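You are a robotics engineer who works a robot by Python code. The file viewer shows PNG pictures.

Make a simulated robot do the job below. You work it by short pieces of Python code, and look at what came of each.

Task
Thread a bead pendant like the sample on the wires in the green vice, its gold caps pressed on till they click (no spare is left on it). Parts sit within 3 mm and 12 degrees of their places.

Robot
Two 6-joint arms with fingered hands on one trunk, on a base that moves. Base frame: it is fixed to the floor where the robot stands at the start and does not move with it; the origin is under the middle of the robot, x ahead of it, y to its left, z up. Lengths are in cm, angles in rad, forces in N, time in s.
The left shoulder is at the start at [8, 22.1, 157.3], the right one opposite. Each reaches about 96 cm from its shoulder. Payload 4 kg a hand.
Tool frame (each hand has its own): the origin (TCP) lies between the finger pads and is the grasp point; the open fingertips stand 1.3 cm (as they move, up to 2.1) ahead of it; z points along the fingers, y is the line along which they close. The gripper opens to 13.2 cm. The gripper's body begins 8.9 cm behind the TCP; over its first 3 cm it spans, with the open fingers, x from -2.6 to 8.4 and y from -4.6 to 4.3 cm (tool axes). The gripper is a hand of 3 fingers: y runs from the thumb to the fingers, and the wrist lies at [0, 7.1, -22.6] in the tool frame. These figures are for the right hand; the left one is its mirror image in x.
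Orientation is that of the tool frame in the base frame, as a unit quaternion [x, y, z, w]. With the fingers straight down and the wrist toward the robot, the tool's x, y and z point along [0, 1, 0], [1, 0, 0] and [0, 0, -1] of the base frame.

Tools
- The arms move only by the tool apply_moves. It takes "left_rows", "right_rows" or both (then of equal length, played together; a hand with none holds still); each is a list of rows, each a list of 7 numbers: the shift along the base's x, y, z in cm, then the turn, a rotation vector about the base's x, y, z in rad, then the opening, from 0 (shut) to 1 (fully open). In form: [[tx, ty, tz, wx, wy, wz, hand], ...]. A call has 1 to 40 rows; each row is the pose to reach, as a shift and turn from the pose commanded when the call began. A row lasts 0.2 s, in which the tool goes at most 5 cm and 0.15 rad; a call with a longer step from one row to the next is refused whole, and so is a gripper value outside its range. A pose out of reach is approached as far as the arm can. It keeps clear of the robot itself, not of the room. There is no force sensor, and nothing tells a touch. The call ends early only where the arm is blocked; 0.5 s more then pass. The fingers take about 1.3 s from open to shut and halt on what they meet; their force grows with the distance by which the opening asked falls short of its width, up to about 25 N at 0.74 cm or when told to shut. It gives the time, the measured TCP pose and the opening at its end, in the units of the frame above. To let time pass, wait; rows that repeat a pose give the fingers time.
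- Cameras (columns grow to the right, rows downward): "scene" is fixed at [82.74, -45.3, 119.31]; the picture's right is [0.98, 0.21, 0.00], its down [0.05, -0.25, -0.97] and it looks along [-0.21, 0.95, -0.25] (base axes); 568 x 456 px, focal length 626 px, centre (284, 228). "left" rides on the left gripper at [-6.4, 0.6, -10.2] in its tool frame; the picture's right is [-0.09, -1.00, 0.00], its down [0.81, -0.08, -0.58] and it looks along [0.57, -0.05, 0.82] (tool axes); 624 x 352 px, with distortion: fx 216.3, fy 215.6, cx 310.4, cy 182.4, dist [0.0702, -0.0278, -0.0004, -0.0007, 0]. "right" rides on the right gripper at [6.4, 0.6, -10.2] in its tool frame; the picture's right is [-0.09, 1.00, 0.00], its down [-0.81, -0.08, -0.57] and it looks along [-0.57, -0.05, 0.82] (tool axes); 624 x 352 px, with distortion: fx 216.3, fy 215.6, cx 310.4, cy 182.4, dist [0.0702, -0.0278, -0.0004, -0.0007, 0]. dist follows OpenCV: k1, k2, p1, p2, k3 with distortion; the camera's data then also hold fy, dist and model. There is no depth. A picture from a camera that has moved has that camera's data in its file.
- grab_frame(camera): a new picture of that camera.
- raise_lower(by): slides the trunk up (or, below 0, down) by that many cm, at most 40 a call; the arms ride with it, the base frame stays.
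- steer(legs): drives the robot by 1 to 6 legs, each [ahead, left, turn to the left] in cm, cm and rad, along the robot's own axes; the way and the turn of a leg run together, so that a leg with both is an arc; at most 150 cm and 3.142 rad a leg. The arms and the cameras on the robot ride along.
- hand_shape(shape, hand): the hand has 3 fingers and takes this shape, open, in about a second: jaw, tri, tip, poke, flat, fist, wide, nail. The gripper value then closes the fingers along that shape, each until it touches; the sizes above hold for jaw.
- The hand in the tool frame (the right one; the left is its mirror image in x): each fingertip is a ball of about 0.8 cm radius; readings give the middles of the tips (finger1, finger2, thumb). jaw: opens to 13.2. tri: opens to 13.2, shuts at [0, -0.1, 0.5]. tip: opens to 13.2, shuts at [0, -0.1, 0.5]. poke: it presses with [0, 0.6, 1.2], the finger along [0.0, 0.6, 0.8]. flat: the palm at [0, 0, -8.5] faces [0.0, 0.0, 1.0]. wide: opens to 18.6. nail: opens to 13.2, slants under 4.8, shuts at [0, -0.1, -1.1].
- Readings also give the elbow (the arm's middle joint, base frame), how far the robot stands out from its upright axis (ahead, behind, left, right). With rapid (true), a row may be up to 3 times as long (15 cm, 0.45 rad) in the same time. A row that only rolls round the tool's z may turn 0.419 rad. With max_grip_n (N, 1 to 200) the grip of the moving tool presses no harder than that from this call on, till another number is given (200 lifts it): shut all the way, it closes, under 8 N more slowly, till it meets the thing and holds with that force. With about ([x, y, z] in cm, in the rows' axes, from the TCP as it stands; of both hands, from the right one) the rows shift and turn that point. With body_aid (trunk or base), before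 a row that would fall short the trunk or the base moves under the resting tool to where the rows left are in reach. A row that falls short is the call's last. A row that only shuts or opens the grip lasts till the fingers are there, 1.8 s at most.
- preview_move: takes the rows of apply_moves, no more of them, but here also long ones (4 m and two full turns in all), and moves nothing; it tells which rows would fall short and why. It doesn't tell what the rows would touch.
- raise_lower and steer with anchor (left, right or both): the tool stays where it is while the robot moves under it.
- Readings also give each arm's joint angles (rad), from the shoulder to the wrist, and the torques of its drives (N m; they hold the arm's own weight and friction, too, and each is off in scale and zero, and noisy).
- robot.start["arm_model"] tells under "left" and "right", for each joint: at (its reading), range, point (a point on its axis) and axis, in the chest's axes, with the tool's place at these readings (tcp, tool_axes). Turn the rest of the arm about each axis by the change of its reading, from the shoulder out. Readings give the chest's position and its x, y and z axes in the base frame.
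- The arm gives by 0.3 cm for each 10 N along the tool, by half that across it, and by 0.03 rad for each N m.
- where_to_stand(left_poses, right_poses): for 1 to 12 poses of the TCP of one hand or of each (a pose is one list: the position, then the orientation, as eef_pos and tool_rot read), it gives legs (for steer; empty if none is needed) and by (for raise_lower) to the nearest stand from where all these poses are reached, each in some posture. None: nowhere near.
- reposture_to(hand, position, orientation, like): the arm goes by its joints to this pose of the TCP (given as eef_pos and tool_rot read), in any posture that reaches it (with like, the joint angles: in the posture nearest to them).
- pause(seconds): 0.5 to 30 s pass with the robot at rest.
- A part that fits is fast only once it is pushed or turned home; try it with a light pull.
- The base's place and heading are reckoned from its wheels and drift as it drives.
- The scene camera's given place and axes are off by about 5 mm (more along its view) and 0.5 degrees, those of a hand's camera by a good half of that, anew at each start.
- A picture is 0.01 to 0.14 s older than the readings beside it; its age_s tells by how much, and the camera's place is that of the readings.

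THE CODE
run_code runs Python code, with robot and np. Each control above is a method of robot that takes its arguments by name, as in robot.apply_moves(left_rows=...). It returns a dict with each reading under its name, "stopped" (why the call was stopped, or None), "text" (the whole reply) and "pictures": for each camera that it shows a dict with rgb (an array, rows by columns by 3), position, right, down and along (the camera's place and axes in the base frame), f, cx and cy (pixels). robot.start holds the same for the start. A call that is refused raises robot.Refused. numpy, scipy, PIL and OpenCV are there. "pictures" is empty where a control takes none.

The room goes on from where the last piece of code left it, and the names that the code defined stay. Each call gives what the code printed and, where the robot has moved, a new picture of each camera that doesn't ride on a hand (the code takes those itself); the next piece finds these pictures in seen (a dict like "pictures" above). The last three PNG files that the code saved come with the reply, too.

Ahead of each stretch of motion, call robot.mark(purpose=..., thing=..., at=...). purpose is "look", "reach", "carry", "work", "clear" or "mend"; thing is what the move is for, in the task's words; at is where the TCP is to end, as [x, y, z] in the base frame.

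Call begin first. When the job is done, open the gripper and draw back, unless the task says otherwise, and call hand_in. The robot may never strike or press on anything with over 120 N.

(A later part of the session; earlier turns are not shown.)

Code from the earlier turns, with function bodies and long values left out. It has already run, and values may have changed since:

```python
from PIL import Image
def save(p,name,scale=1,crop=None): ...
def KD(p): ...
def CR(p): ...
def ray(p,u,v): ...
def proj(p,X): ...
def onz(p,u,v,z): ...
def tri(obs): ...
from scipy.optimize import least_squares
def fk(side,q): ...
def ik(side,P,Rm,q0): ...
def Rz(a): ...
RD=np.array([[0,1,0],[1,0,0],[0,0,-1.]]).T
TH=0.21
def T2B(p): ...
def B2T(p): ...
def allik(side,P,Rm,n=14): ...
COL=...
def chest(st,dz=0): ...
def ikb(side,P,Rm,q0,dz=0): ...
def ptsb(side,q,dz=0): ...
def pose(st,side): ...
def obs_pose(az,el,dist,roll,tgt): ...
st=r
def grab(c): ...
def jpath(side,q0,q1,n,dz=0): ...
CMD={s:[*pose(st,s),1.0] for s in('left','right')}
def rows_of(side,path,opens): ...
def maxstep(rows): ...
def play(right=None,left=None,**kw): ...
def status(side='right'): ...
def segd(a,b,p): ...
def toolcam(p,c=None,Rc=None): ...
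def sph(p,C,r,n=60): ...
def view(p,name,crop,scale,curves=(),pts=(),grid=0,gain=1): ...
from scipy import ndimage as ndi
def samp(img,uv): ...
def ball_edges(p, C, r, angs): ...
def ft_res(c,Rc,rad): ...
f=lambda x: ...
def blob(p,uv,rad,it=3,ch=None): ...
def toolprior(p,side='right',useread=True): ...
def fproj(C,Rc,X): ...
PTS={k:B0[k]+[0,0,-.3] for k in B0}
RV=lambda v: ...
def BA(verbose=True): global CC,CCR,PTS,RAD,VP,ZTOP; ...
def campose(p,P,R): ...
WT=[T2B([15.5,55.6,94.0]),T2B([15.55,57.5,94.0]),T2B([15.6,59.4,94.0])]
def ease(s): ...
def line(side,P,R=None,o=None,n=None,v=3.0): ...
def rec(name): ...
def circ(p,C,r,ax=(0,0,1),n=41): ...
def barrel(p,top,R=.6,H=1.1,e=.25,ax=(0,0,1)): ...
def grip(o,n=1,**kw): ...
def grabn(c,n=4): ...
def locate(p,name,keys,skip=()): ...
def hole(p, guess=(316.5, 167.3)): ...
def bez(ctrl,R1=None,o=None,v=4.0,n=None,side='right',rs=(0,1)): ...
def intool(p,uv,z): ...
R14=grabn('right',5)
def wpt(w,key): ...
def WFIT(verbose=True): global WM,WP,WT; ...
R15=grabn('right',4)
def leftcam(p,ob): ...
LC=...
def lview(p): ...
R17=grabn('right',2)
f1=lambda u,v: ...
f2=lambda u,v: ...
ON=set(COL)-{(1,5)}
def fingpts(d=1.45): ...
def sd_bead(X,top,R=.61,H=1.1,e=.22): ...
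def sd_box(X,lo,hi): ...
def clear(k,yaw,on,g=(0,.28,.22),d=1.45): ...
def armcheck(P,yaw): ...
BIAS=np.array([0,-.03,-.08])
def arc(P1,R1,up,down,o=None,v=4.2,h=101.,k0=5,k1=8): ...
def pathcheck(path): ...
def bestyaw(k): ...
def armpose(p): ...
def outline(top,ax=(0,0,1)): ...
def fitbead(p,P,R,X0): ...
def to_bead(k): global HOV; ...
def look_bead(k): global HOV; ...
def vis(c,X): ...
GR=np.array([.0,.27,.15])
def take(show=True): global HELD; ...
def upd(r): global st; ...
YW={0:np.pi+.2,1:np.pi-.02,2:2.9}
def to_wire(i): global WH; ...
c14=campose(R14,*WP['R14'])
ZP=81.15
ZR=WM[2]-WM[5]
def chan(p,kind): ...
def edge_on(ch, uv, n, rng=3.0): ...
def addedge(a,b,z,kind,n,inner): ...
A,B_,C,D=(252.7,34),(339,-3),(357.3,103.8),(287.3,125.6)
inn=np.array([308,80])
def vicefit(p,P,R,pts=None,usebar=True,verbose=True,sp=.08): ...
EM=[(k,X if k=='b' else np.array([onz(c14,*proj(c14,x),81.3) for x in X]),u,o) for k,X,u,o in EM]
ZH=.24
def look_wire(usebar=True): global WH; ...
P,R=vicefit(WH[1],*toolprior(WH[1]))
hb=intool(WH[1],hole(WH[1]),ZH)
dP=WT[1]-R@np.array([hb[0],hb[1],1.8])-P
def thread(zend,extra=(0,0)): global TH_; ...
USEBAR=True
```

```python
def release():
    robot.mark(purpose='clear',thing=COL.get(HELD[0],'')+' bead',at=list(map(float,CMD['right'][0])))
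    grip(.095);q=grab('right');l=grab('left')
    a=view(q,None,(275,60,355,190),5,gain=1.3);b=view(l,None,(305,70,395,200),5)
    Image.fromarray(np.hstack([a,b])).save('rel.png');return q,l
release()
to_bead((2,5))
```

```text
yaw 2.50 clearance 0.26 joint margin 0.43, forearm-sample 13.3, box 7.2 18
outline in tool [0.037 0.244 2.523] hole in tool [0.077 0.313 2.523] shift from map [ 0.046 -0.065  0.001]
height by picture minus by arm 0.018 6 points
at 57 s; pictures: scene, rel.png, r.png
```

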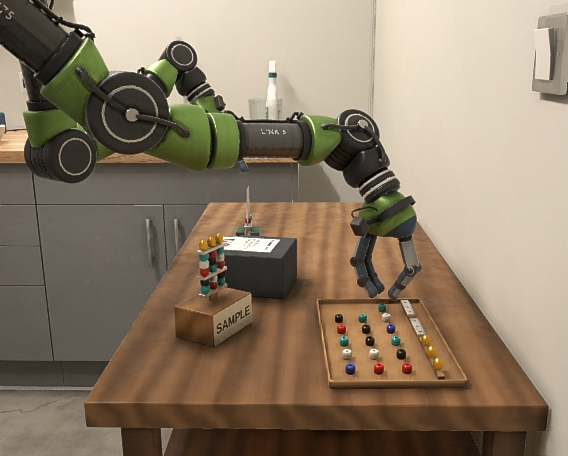

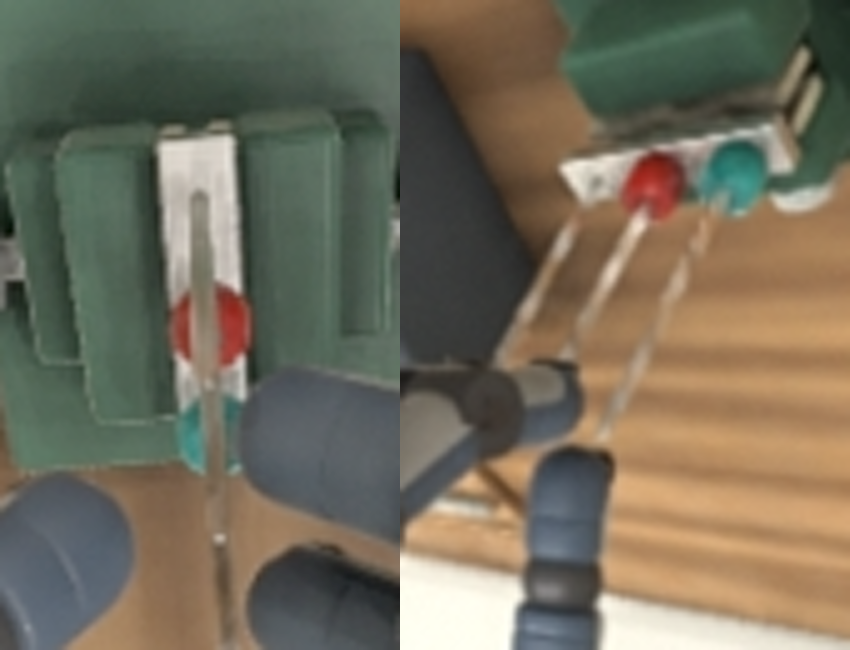

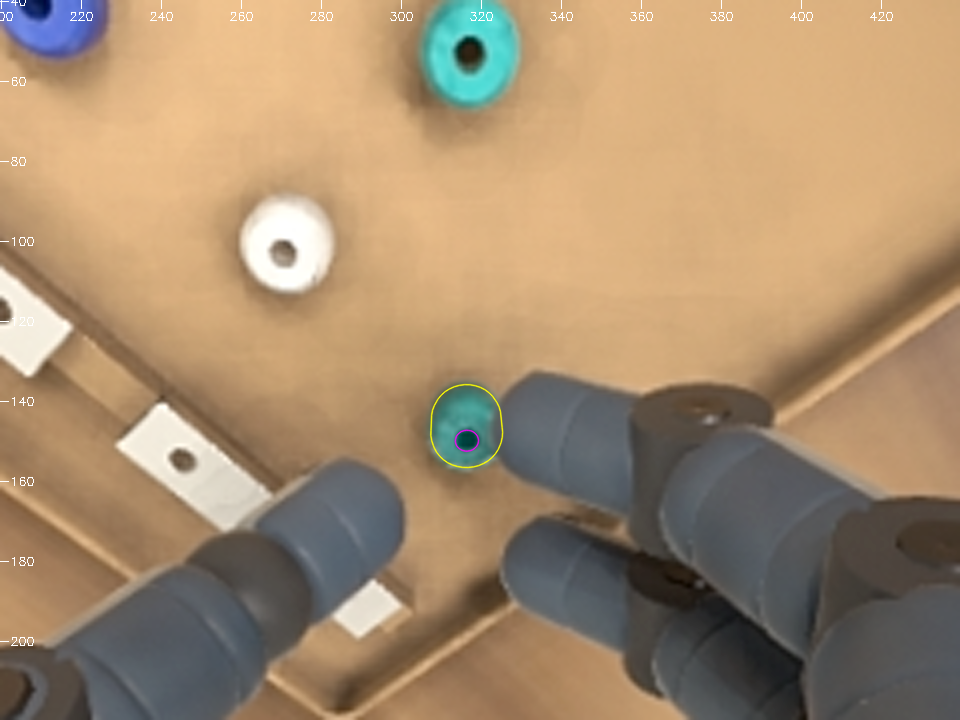

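```python
def look_bead(k):
    global HOV
    p=grabn('right',2);P,R=armpose(p);X,c=fitbead(p,P,R,PTS[k]*[1,1,0]+[0,0,ZTOP]);X=X+R@[.03,.055,0]
    uv=proj(c,X);b=blob(p,uv,4.8,4);Xh=onz(c,*b,ZTOP)
    print('outline in tool',R.T@(X-P),'hole in tool',R.T@(Xh-P),'shift from map',X-PTS[k])
    ok=np.linalg.norm(Xh-X)<.08
    if ok: X=(X+2*Xh)/3
    HOV=(k,p,P,R,X)
    view(p,'hov.png',(240,90,400,210),4,[barrel(c,X),circ(c,X,.19)],grid=20,gain=1.3)
    return ok and np.linalg.norm(X-PTS[k])<.3
def gripok():
    k,q,h=HELD;t=np.array(st['right_fingertips'])
    return abs(h[0]-316.5)<2.6 and abs(h[1]-167.8)<1.6 and t[:2,1].mean()-t[2,1]>1.85 and t[:2,1].mean()-t[2,1]<2.45
def to_wire(i):
    global WH
    k,q,h=HELD;hb=intool(q,h,.27);Rt=Rz(TH+YW[i])@RD
    P1=WT[i]-Rt@np.array([hb[0],hb[1],1.9])-WB[i]
    robot.mark(purpose='carry',thing=COL[k]+' bead',at=list(map(float,P1-[0,0,1.6])))
    pa=arc(P1,Rt,2.0,1.5,v=3.8,h=102,k0=12,k1=4);print(pathcheck(pa[0]),len(pa[0]))
    play(right=pa);ON.discard(k);WH=(i,)
    os.replace('r.png','grip.png');look_wire(USEBAR)
import os
WB={0:np.array([-.05,.02,-.03]),1:np.array([-.06,.03,-.02]),2:np.array([0,.02,-.04])}
look_bead((2,5));take()
if gripok(): to_wire(0)
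```

```text
outline in tool [0.067 0.299 2.523] hole in tool [0.077 0.313 2.523] shift from map [-0.017 -0.069  0.001]
torque before [22.78, 6.9] down [22.06, 6.26] shut [20.39, 5.95] hole open [317.2 169.1] shut [318.  168.1] tips [[1.19, 0.98, 0.6], [-1.2, 1.0, 0.5], [0.04, -1.02, 0.57]] gap 0.0
joint margin 0.47, forearm-sample 12.7, box 6.9 20
fit [-0.059  0.021  0.051  0.009 -0.004  0.   ] n 53 rms 0.28
hole [318.5 167.7] [0.053 0.381 0.24 ] tip in tool [-0.063  0.284  1.915] miss [-0.115 -0.097] P-cmd [-0.085 -0.087 -0.014] [[1.19, 0.98, 0.6], [-1.2, 1.0, 0.5], [0.04, -1.02, 0.57]]
at 64 s; pictures: scene, hov.png, grip.png, r.png
```

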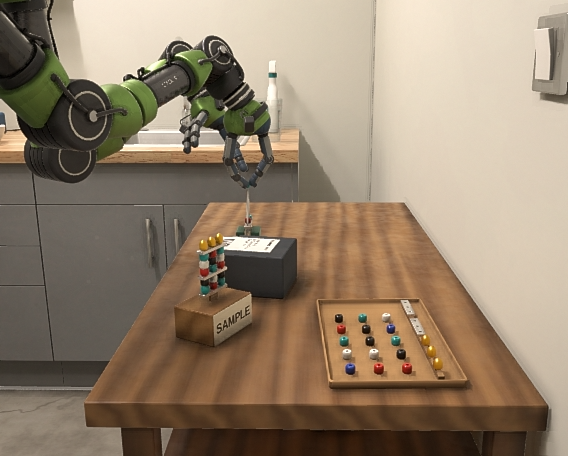

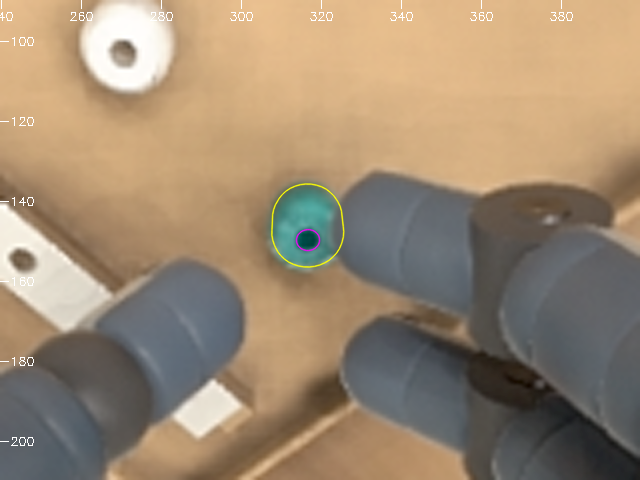

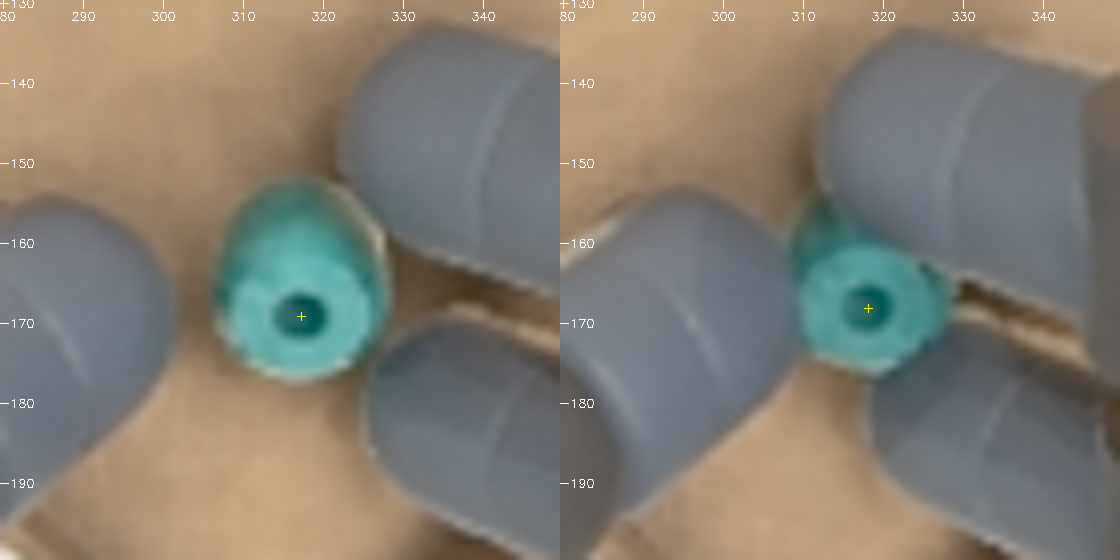

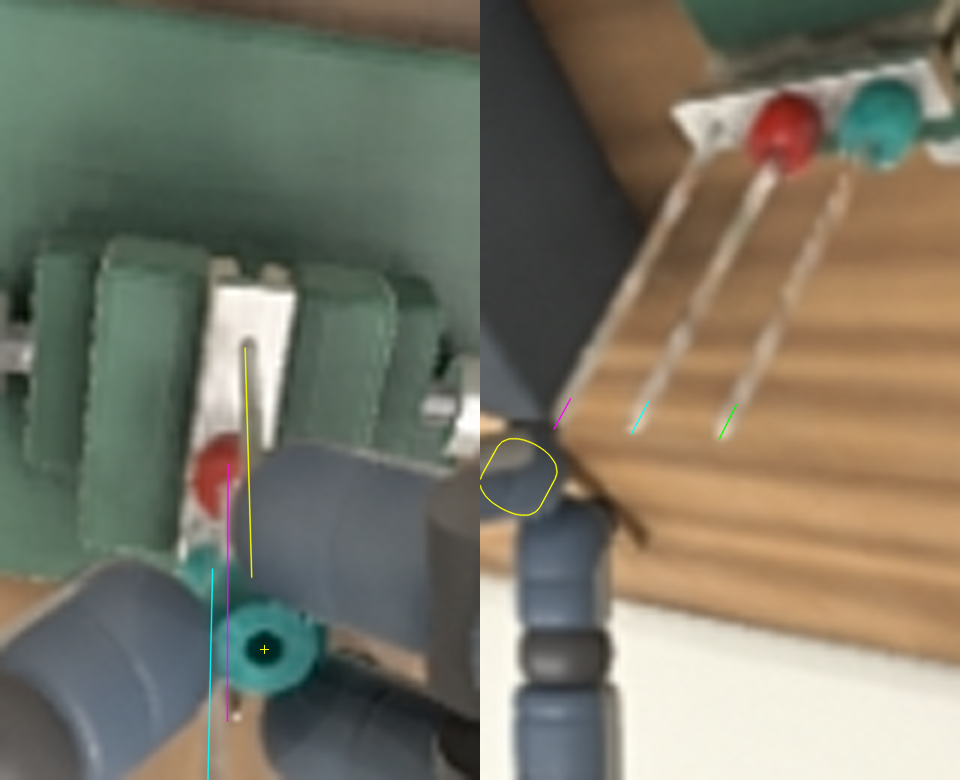

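```python
p=grabn('right',5)
def vicefit(p,P,R,pts=None,usebar=True,verbose=True,sp=.08,draw=False):
    d=np.zeros(6);ch={k:chan(p,k) for k in 'gb'};C0=P+R@CC;E=[]
    for kind,X,u,out in EM:
        if kind=='g' and (C0-X.mean(0))@out>0: X=X-[0,0,PTH]
        if usebar or kind=='g': E.append((kind,X,u,out))
    for it,rng in enumerate((3.5,2,1.5)):
        Rt=RV(d[3:])@R;C=P+d[:3]+Rt@CC;XS=[];NS=[];QS=[];ID=[]
        for j,(kind,X,u,out) in enumerate(E):
            uv=fproj(C,Rt@CCR,X);T=fproj(C,Rt@CCR,X+.05*u)-uv;N=np.c_[T[:,1],-T[:,0]];N/=np.linalg.norm(N,axis=1)[:,None];N*=np.sign(((fproj(C,Rt@CCR,X+.05*out)-uv)*N).sum(1))[:,None]
            t,s=edge_on(ch[kind],uv,N,rng);ok=(s>(.03 if kind=='g' else .06))&(uv[:,1]>4)&~((uv[:,1]>129)&(uv[:,0]>308))&((uv[:,1]<149)|((uv[:,0]<272)&(uv[:,1]<160)))
            XS+=list(X[ok]);NS+=list(N[ok]);QS+=list((uv+t[:,None]*N)[ok]);ID+=[j]*ok.sum()
        XS,NS,QS,ID=map(np.array,(XS,NS,QS,ID));w=np.array([1/np.sqrt(1+(ID==j).sum()*.6) for j in ID])
        def f(d):
            Rt=RV(d[3:])@R;C=P+d[:3]+Rt@CC;o=[d[:3]/sp,d[3:]/.002,((fproj(C,Rt@CCR,XS)-QS)*NS).sum(1)/.25*w]
            if pts: o.append(((fproj(C,Rt@CCR,[wpt(WM,k) for k in pts])-np.array(list(pts.values())))/.2).ravel())
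            return np.concatenate(o)
        s=least_squares(f,d,loss='soft_l1',x_scale='jac');d=s.x
    res=s.fun[6:6+len(XS)]*.25/w
    if verbose: print('fit',d,'n',len(XS),'edge res',{int(j):round(float(np.median(res[ID==j])),2) for j in set(ID)},s.fun[6+len(XS):]*.2)
    global QQ;QQ=QS
    return P+d[:3],RV(d[3:])@R
PTH=.8
for nm,q,j in (('R14',R14,2),('R15',R15,2),('R17',R17,2),('w1',TH_[0],1),('now',p,0)):
    P,R=vicefit(q,*toolprior(q));c=campose(q,P,R);print(nm,'tip in tool',R.T@(WT[j]-P),'tips px',[proj(c,w).round(1).tolist() for w in WT])
view(p,'r.png',(250,45,390,215),7,[proj(c,[wpt(WM,('r',j)),WT[j]]) for j in range(3)],pts=QQ,grid=10,gain=1.3)
view(p,'r2.png',(295,100,335,210),11,grid=5,gain=1.3)
```

```text
fit [ 0.005 -0.027 -0.019 -0.     0.    -0.   ] n 81 edge res {0: 0.02, 1: -0.03, 2: 0.01, 3: -0.0, 4: -0.1, 5: 0.04, 6: -0.01, 7: 0.01, 8: -0.01, 9: 0.01, 10: 0.01} []
R14 tip in tool [0.348 0.247 6.343] tips px [[298.6, 73.3], [307.2, 100.8], [314.6, 124.7]]
fit [-0.045  0.045  0.012  0.001  0.    -0.001] n 81 edge res {0: -0.05, 1: -0.05, 2: 0.1, 3: 0.01, 4: 0.01, 5: 0.0, 6: 0.01, 7: 0.04, 8: 0.1, 9: 0.2, 10: -0.2} []
R15 tip in tool [0.084 0.249 2.073] tips px [[295.5, 92.5], [306.5, 125.2], [315.7, 152.6]]
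fit [ 0.065  0.197  0.076 -0.     0.    -0.001] n 75 edge res {0: -0.09, 1: -0.01, 2: -0.01, 3: -0.1, 4: -0.0, 5: 0.01, 6: 0.01, 7: -0.09, 8: 0.21, 9: 0.29, 10: -0.11} []
R17 tip in tool [0.187 0.243 0.066] tips px [[292.4, 100.6], [305.3, 137.4], [316.0, 167.5]]
fit [-0.005  0.004  0.111  0.     0.    -0.   ] n 58 edge res {0: -0.0, 1: -0.1, 2: 0.25, 5: 0.15, 6: 0.0, 7: 0.15, 8: 0.3, 9: 0.5, 10: -0.1} []
w1 tip in tool [0.028 0.347 0.337] tips px [[315.5, 136.6], [317.9, 167.2], [319.9, 192.9]]
fit [-0.041  0.065  0.098  0.001 -0.003 -0.   ] n 55 edge res {0: 0.09, 1: -0.0, 2: 0.19, 3: 0.22, 6: -0.18, 7: -0.13, 8: 0.19, 9: 0.21, 10: -0.49} []
now tip in tool [-0.045  0.311  1.962] tips px [[316.8, 155.1], [312.8, 179.3], [309.3, 200.2]]
at 64 s; pictures: r.png, r2.png
```

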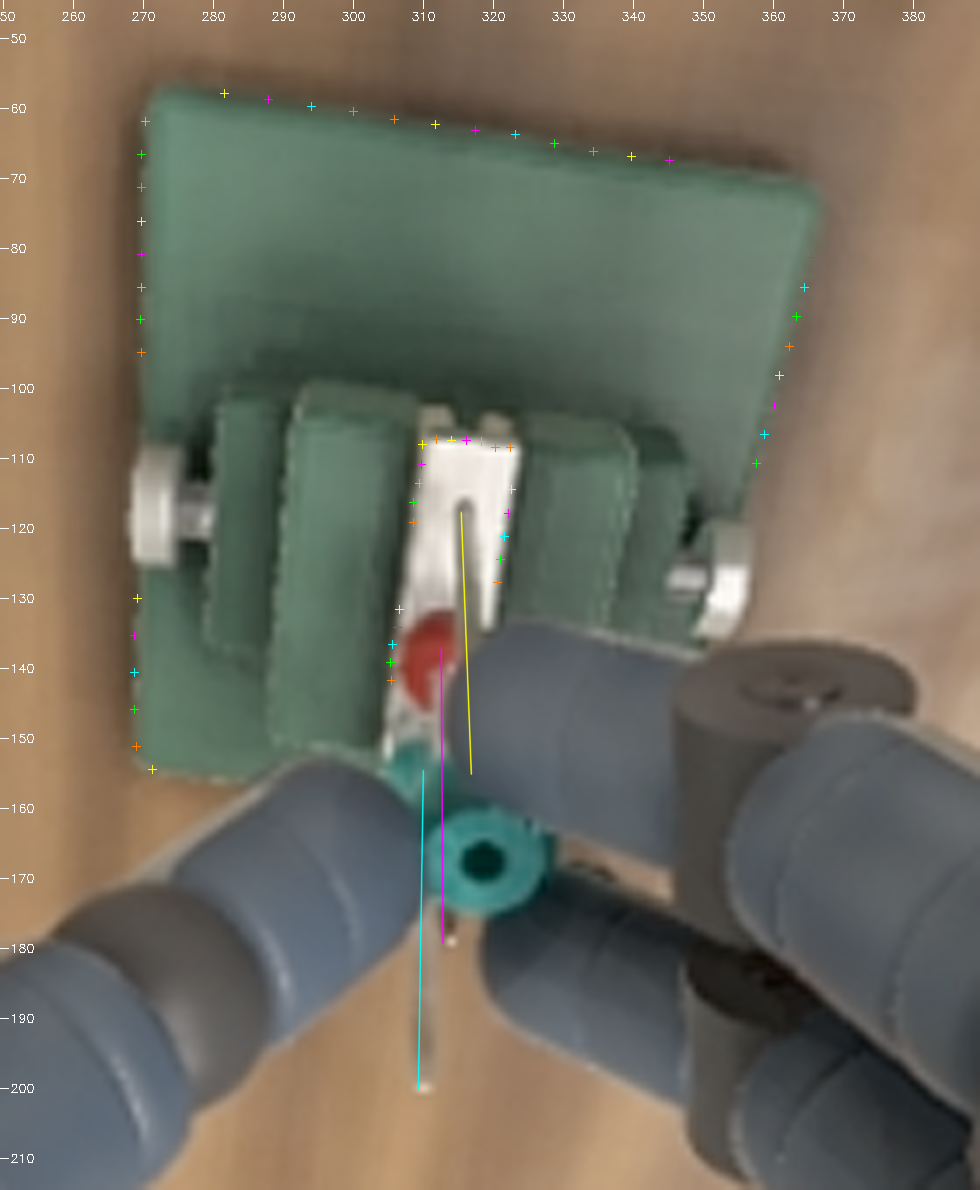

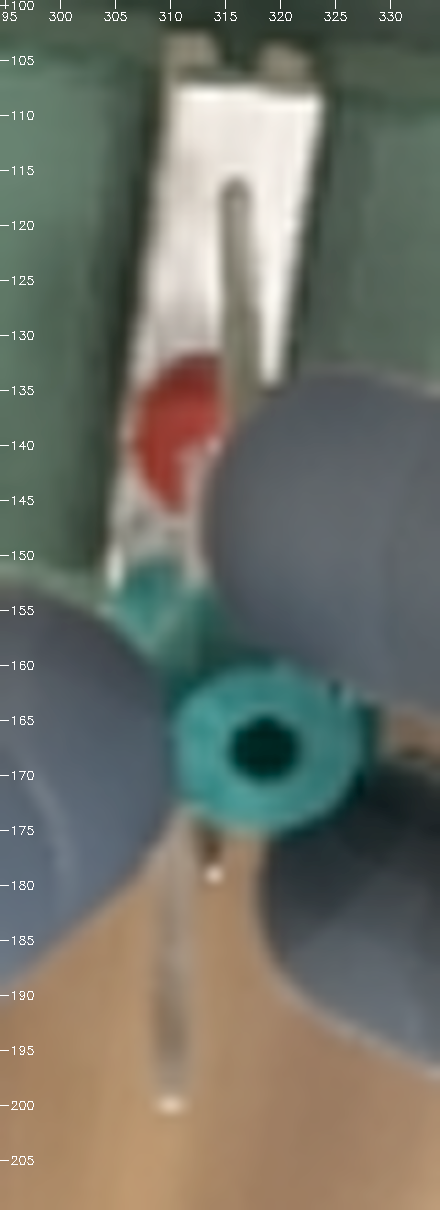

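```python
P0_,R0__=vicefit(p,*toolprior(p))
P,R=vicefit(p,*toolprior(p),pts={('t',1):(313.6,179.1),('t',2):(310.0,200.1),('r',0):(315.9,117.3)})
h=hole(p);hb=intool(p,h,ZH);t=R.T@(WT[0]-P);print(t,hb,'versus edges only',R0__.T@(WT[0]-P0_))
FB={0:t-R0__.T@(WT[0]-P0_),1:np.zeros(3),2:np.zeros(3)}
WH=(0,p,WH[2],P,R,hb,t)
thread(.15)
```

```text
fit [-0.041  0.065  0.098  0.001 -0.003 -0.   ] n 55 edge res {0: 0.09, 1: -0.0, 2: 0.19, 3: 0.22, 6: -0.18, 7: -0.13, 8: 0.19, 9: 0.21, 10: -0.49} []
fit [ 0.006  0.093  0.099 -0.    -0.    -0.001] n 55 edge res {0: 0.19, 1: -0.01, 2: 0.19, 3: 0.2, 6: -0.2, 7: -0.01, 8: 0.4, 9: -0.0, 10: -0.7} [-0.13   0.034 -0.077 -0.064 -0.255  0.237]
[-0.037  0.359  1.965] [0.053 0.381 0.24 ] versus edges only [-0.045  0.311  1.962]
after: tip in tool [0.077 0.357 0.209] hole was [318.5 167.7] now [318.8 167.9] torque [21.45, 7.17] [21.44, 7.15] [[1.19, 0.98, 0.6], [-1.2, 1.0, 0.5], [0.04, -1.02, 0.57]]
at 65 s; pictures: scene, r.png
```

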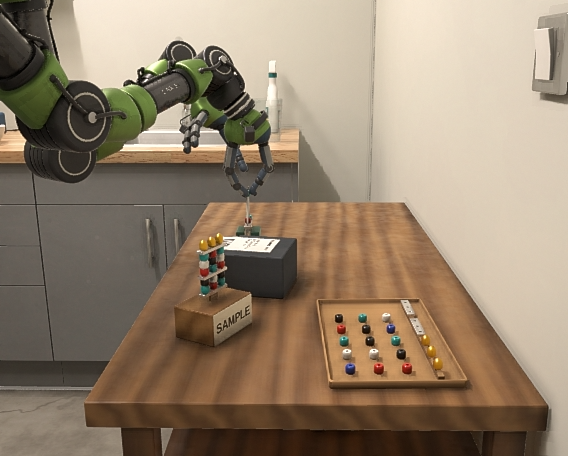

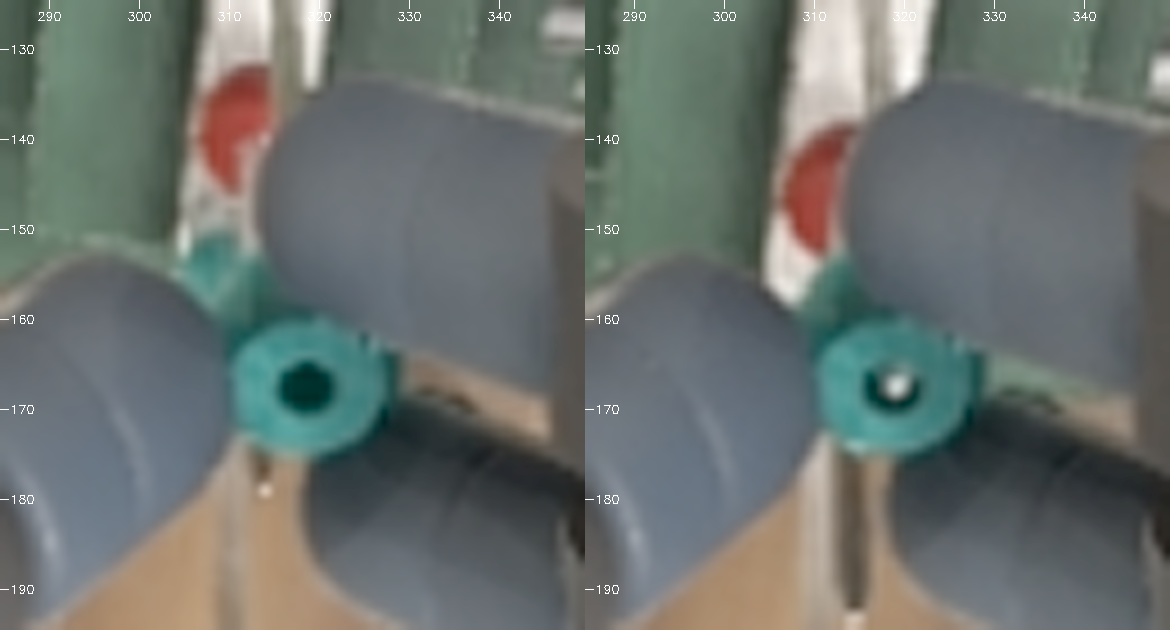

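```python
def take():
    global HELD
    k,p,P,R,X=HOV;dP=X-R@GR-P;P0,Rc,o=CMD['right']
    path=[(P0+dP*[1,1,0]*min(1,s*2.2)+dP*[0,0,1]*s,Rc) for s in (.2,.55,.87,1)]
    play(right=(path,[o]*4));t1=st['right_joint torques'];pa=grab('right')
    grip(0,max_grip_n=1.8);q=grabn('right',3);h=hole(q);HELD=(k,q,h)
    print('torque before',p['st']['right_joint torques'][1:4:2],'down',t1[1:4:2],'shut',st['right_joint torques'][1:4:2],'hole open',hole(pa),'shut',h,'tips',st['right_fingertips'],'gap',st['right_finger_gap'])
    Image.fromarray(np.hstack([view(x,None,(280,130,350,200),8,pts=[hole(x)],grid=10,gain=1.5) for x in (pa,q)])).save('grip.png')
def to_bead(k):
    y,c=bestyaw(k);Rt=Rz(TH+y)@RD;P1=PTS[k]-Rt@np.array([0,.28,2.5])-BIAS
    robot.mark(purpose='reach',thing=COL[k]+' bead',at=list(map(float,P1-[0,0,2.35])))
    pa=arc(P1,Rt,2.0,1.5,o=.095,k0=4,k1=12);print('yaw %.2f clearance %.2f'%(y,c),pathcheck(pa[0]),len(pa[0]))
    play(right=pa);return look_bead(k)
def look_wire(usebar=True):
    global WH
    i=WH[0];p=grabn('right',3);l=grabn('left',2);P,R=vicefit(p,*toolprior(p),usebar=usebar);P=P-R@FB[i];h=hole(p);hb=intool(p,h,ZH)
    t=R.T@(WT[i]-P);WH=(i,p,l,P,R,hb,t);print('hole',h,hb,'tip in tool',t,'miss',(t-hb)[:2],'P-cmd',P-CMD['right'][0],st['right_fingertips'])
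    c=campose(p,P,R);top=P+R@hb
    a=view(p,None,(275,70,355,210),7,pts=[h]+[proj(c,w) for w in WT],gain=1.3)
    b=view(lview(l),None,(305,75,385,215),7,[barrel(LC,top)])
    Image.fromarray(np.hstack([a,b])).save('r.png')
def to_wire(i):
    global WH
    k,q,h=HELD;hb=intool(q,h,.27);Rt=Rz(TH+YW[i])@RD
    P1=WT[i]-Rt@np.array([hb[0],hb[1],1.9])-WB[i]
    robot.mark(purpose='carry',thing=COL[k]+' bead',at=list(map(float,P1-[0,0,1.6])))
    pa=arc(P1,Rt,2.0,1.5,v=3.8,h=102,k0=13,k1=4);print(pathcheck(pa[0]),len(pa[0]))
    play(right=pa);ON.discard(k);WH=(i,);look_wire(USEBAR)
WB[0]=np.array([-.04,-.06,0])
release()
ok=to_bead((0,4));print(ok)
if ok: take()
```

```text
yaw 1.85 clearance 0.27 joint margin 0.22, forearm-sample 11.1, box 5.5 18
outline in tool [0.159 0.434 2.528] hole in tool [0.12  0.405 2.528] shift from map [-0.2   0.07 -0.  ]
True
torque before [19.58, 6.75] down [19.3, 6.55] shut [18.75, 6.15] hole open [315.9 169.6] shut [318.2 167. ] tips [[1.16, 1.02, 0.53], [-1.29, 0.86, 0.66], [-0.01, -1.08, 0.55]] gap 0.12
at 72 s; pictures: scene, rel.png, hov.png, grip.png
```

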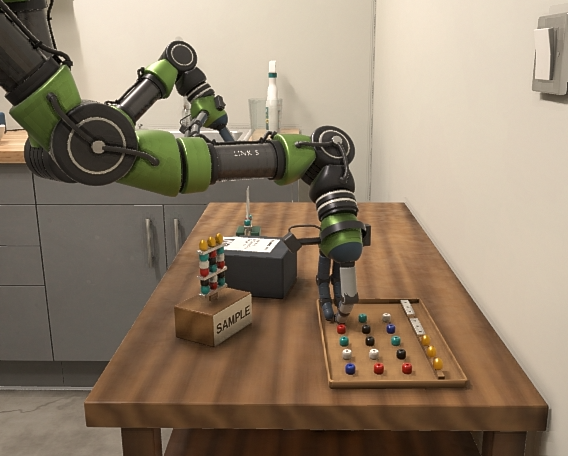

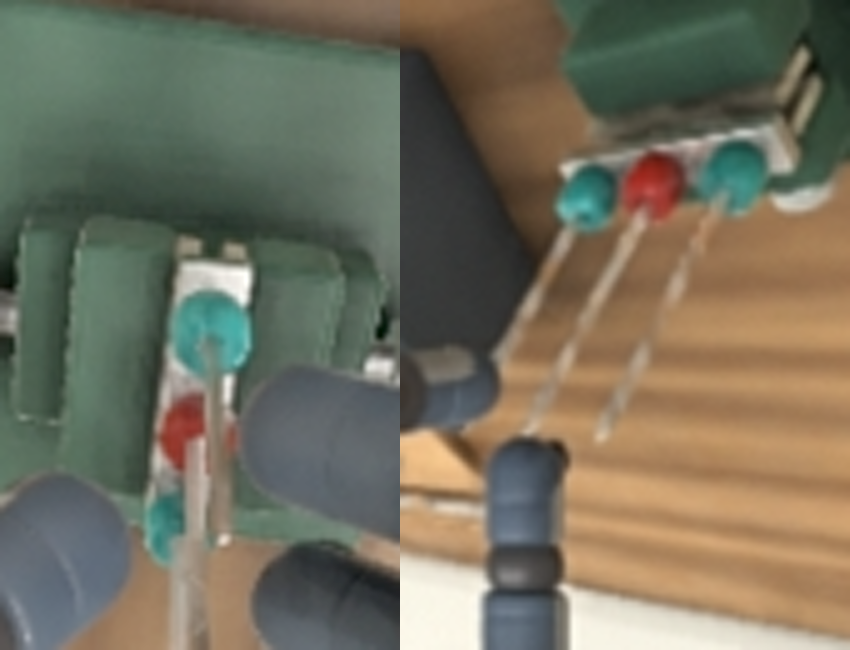

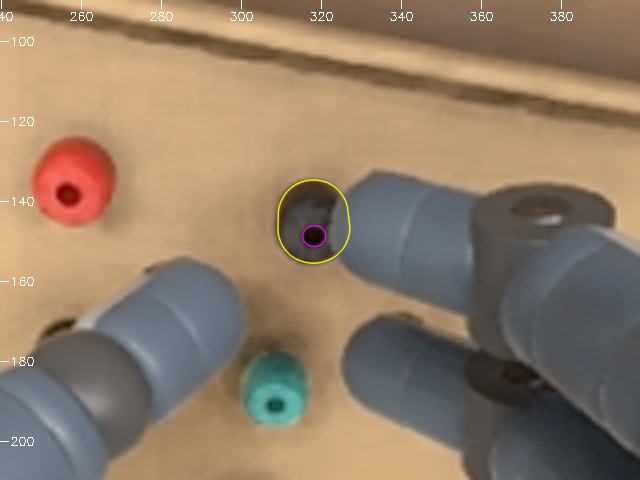

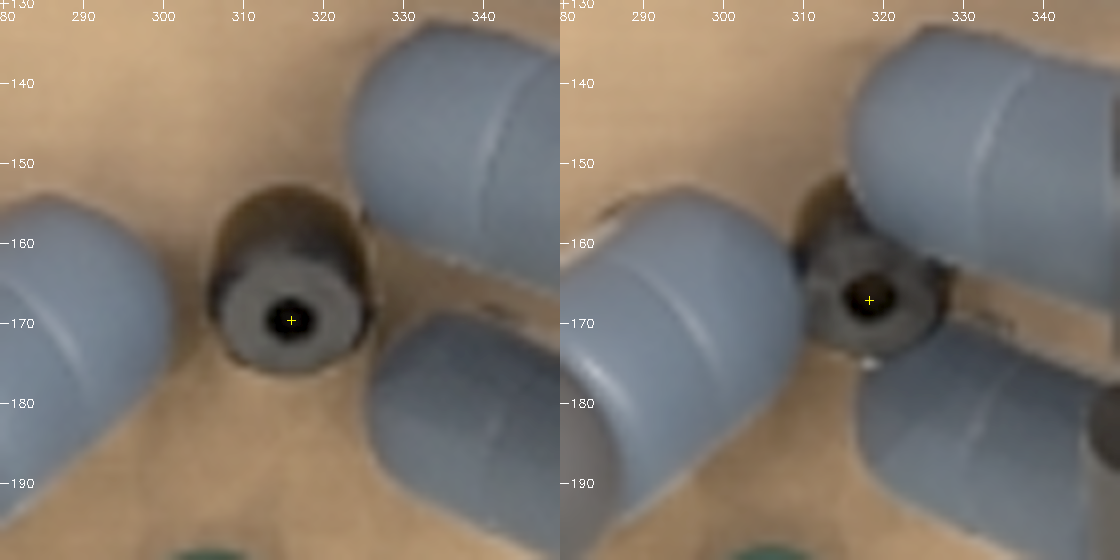

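```python
GR=np.array([.02,.33,.15])
print(gripok())
to_wire(2)
```

```text
True
joint margin 0.15, forearm-sample 10.2, box 4.7 21
fit [ 0.051  0.044  0.039 -0.    -0.001 -0.001] n 80 edge res {0: 0.15, 1: -0.1, 2: 0.1, 3: 0.0, 4: 0.01, 5: 0.0, 6: -0.04, 7: -0.15, 8: -0.6, 9: -0.1, 10: -0.8} []
hole [318.9 167.5] [0.064 0.405 0.24 ] tip in tool [0.115 0.311 1.881] miss [ 0.051 -0.094] P-cmd [-0.059  0.052 -0.058] [[1.16, 1.02, 0.53], [-1.29, 0.86, 0.66], [-0.01, -1.08, 0.55]]
at 77 s; pictures: scene, r.png
```

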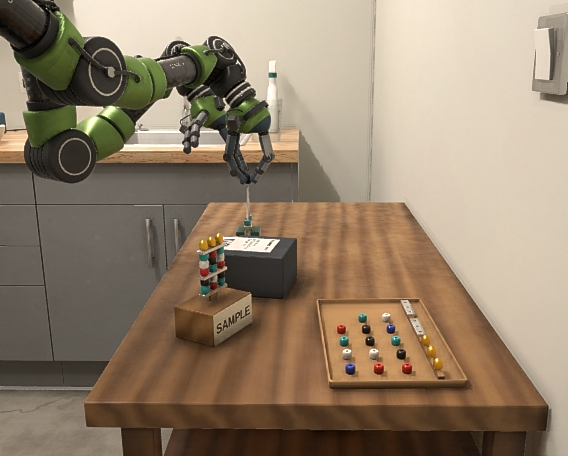

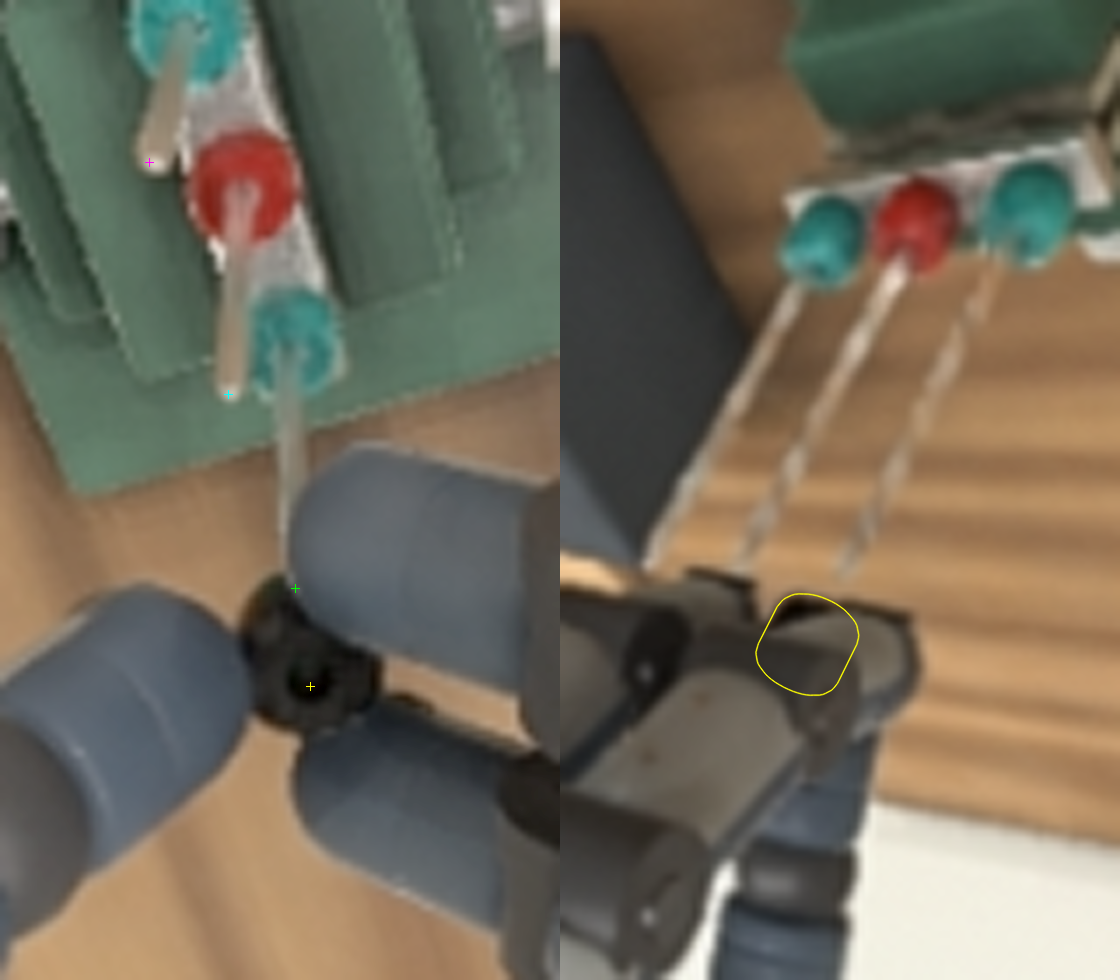

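```python
EMALL=list(EM);EM=EMALL[:8]
p=grabn('right',6)
for nm,q,j in (('R14',R14,2),('R15',R15,2),('R17',R17,2),('w0',TH_[0],0),('now',p,2)):
    P,R=vicefit(q,*toolprior(q));c=campose(q,P,R);print(nm,'tip in tool',R.T@(WT[j]-P),'tips px',[proj(c,w).round(1).tolist() for w in WT])
print(hole(p))
a=view(p,None,(300,145,340,185),14,pts=[hole(p)],grid=5,gain=2.2);b=view(p,None,(285,88,325,128),14,pts=[proj(c,w) for w in WT],grid=5)
Image.fromarray(np.hstack([a,b])).save('r.png')
```

```text
fit [-0.002 -0.028 -0.017 -0.     0.    -0.   ] n 57 edge res {0: 0.01, 1: -0.0, 2: 0.1, 3: -0.0, 4: -0.1, 5: 0.0, 6: 0.0, 7: 0.01} []
R14 tip in tool [0.347 0.243 6.344] tips px [[298.6, 73.3], [307.1, 100.9], [314.6, 124.7]]
fit [-0.04   0.046  0.012  0.001  0.    -0.001] n 57 edge res {0: -0.0, 1: -0.05, 2: 0.1, 3: -0.0, 4: -0.0, 5: 0.04, 6: -0.01, 7: 0.05} []
R15 tip in tool [0.085 0.253 2.073] tips px [[295.5, 92.5], [306.5, 125.2], [315.7, 152.6]]
fit [ 0.056  0.197  0.07  -0.    -0.    -0.001] n 52 edge res {0: -0.0, 1: 0.0, 2: 0.1, 3: -0.09, 4: 0.01, 5: 0.0, 6: 0.0, 7: -0.11} []
R17 tip in tool [0.186 0.234 0.061] tips px [[292.1, 100.7], [305.1, 137.4], [315.8, 167.5]]
fit [ 0.017  0.049  0.017 -0.    -0.    -0.001] n 39 edge res {0: 0.15, 1: -0.26, 2: 0.19, 6: 0.0, 7: -0.2} []
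w0 tip in tool [0.07  0.411 0.191] tips px [[319.0, 167.8], [314.4, 193.7], [310.4, 215.7]]
fit [ 0.05   0.04   0.059 -0.    -0.001 -0.   ] n 57 edge res {0: 0.1, 1: -0.15, 2: 0.11, 3: 0.1, 4: 0.0, 5: 0.05, 6: -0.05, 7: -0.15} []
now tip in tool [0.112 0.31  1.901] tips px [[295.9, 92.7], [307.2, 125.8], [316.7, 153.4]]
[318.9 167.4]
at 77 s; pictures: r.png
```

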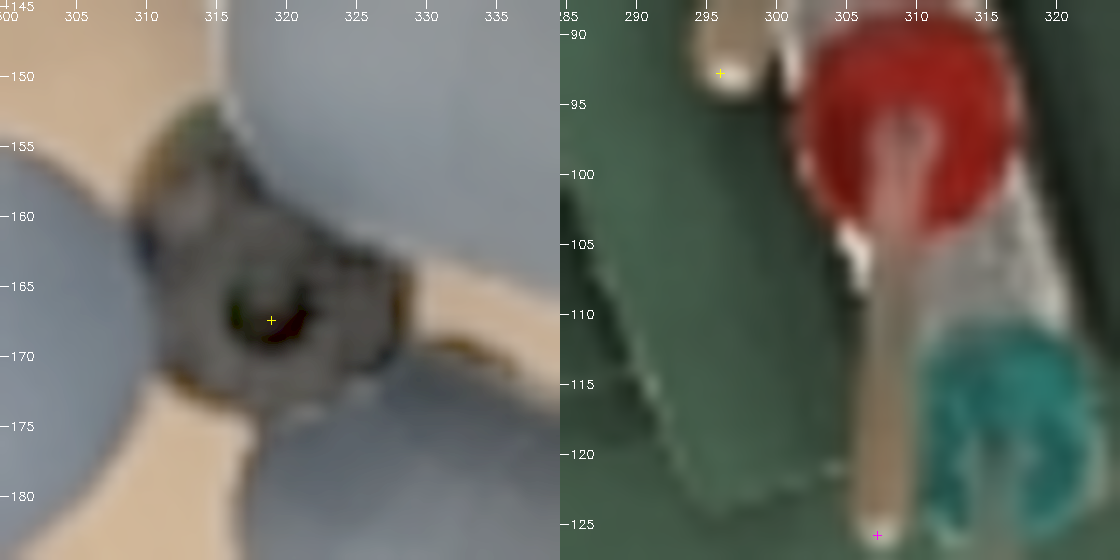

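```python
FB={0:np.array([.02,.01,0]),1:np.array([0,.01,0]),2:np.array([0,.025,0])}
P=P-R@FB[2];hb=intool(p,(318.7,166.8),.27);t=R.T@(WT[2]-P);print(t,hb)
WH=(2,p,WH[2],P,R,hb,t);thread(.15,(.03,0))
```

```text
[0.112 0.335 1.901] [0.094 0.396 0.27 ]
after: tip in tool [0.104 0.431 0.115] hole was [318.9 167.4] now [315.2 171.1] torque [24.27, 7.49] [25.0, 6.97] [[1.16, 1.02, 0.53], [-1.29, 0.86, 0.66], [-0.01, -1.08, 0.55]]
at 78 s; pictures: scene, r.png
```

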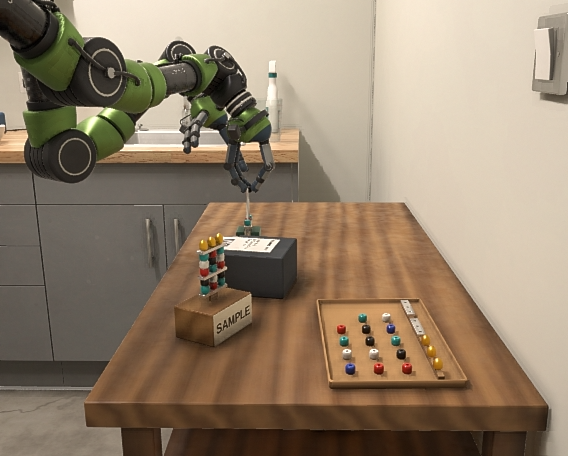

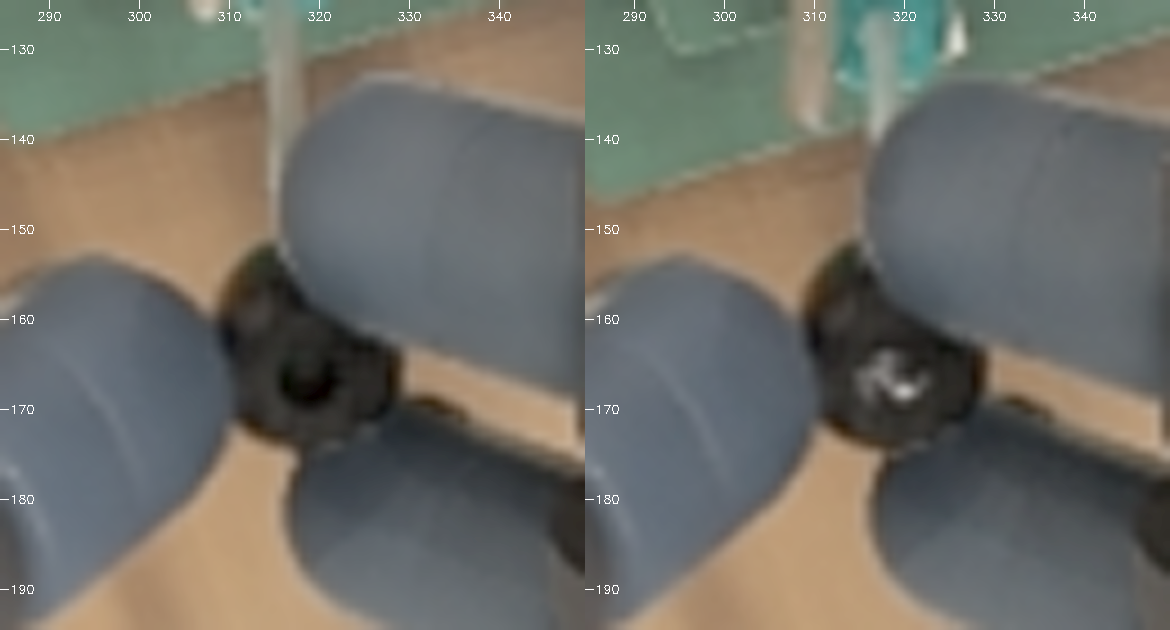

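```python
def cat(names,out):
    ims=[np.array(Image.open(n)) for n in names];H=max(i.shape[0] for i in ims)
    Image.fromarray(np.hstack([np.pad(i,((0,H-i.shape[0]),(0,0),(0,0))) for i in ims])).save(out)
def cycle(k,i):
    release()
    if not to_bead(k): print('CHECK the bead');return
    take()
    if not gripok(): print('CHECK the grip');return
    to_wire(i)
    p=WH[1];view(p,'h.png',(298,145,338,185),12,pts=[hole(p)],grid=5,gain=1.8)
    cat(['rel.png','hov.png'],'a.png');cat(['grip.png','h.png'],'b.png');cat(['r.png'],'c.png')
WB[2]=np.array([-.04,.04,-.05])
cycle((2,4),1)
```

```text
yaw 2.30 clearance 0.27 joint margin 0.33, forearm-sample 13.3, box 7.5 20
outline in tool [-0.003  0.302  2.489] hole in tool [-0.004  0.304  2.489] shift from map [-0.01   0.007 -0.001]
torque before [22.4, 6.85] down [21.55, 6.13] shut [20.93, 6.77] hole open [317.2 167.1] shut [316.5 168.1] tips [[1.26, 0.82, 0.52], [-1.2, 0.83, 0.46], [-0.01, -1.11, 0.32]] gap 0.26
joint margin 0.38, forearm-sample 12.9, box 7.3 22
fit [-0.054  0.064  0.07  -0.001  0.    -0.   ] n 47 edge res {0: 0.19, 1: -0.05, 2: 0.01, 3: 0.0, 5: -0.01, 6: -0.0, 7: -0.2} []
hole [316.8 168.3] [0.021 0.281 0.24 ] tip in tool [0.02  0.332 1.924] miss [-0.001  0.051] P-cmd [0.009 0.039 0.004] [[1.2, 0.96, 0.52], [-1.18, 1.03, 0.52], [-0.01, -1.11, 0.32]]
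at 91 s; pictures: scene, a.png, b.png, c.png
```

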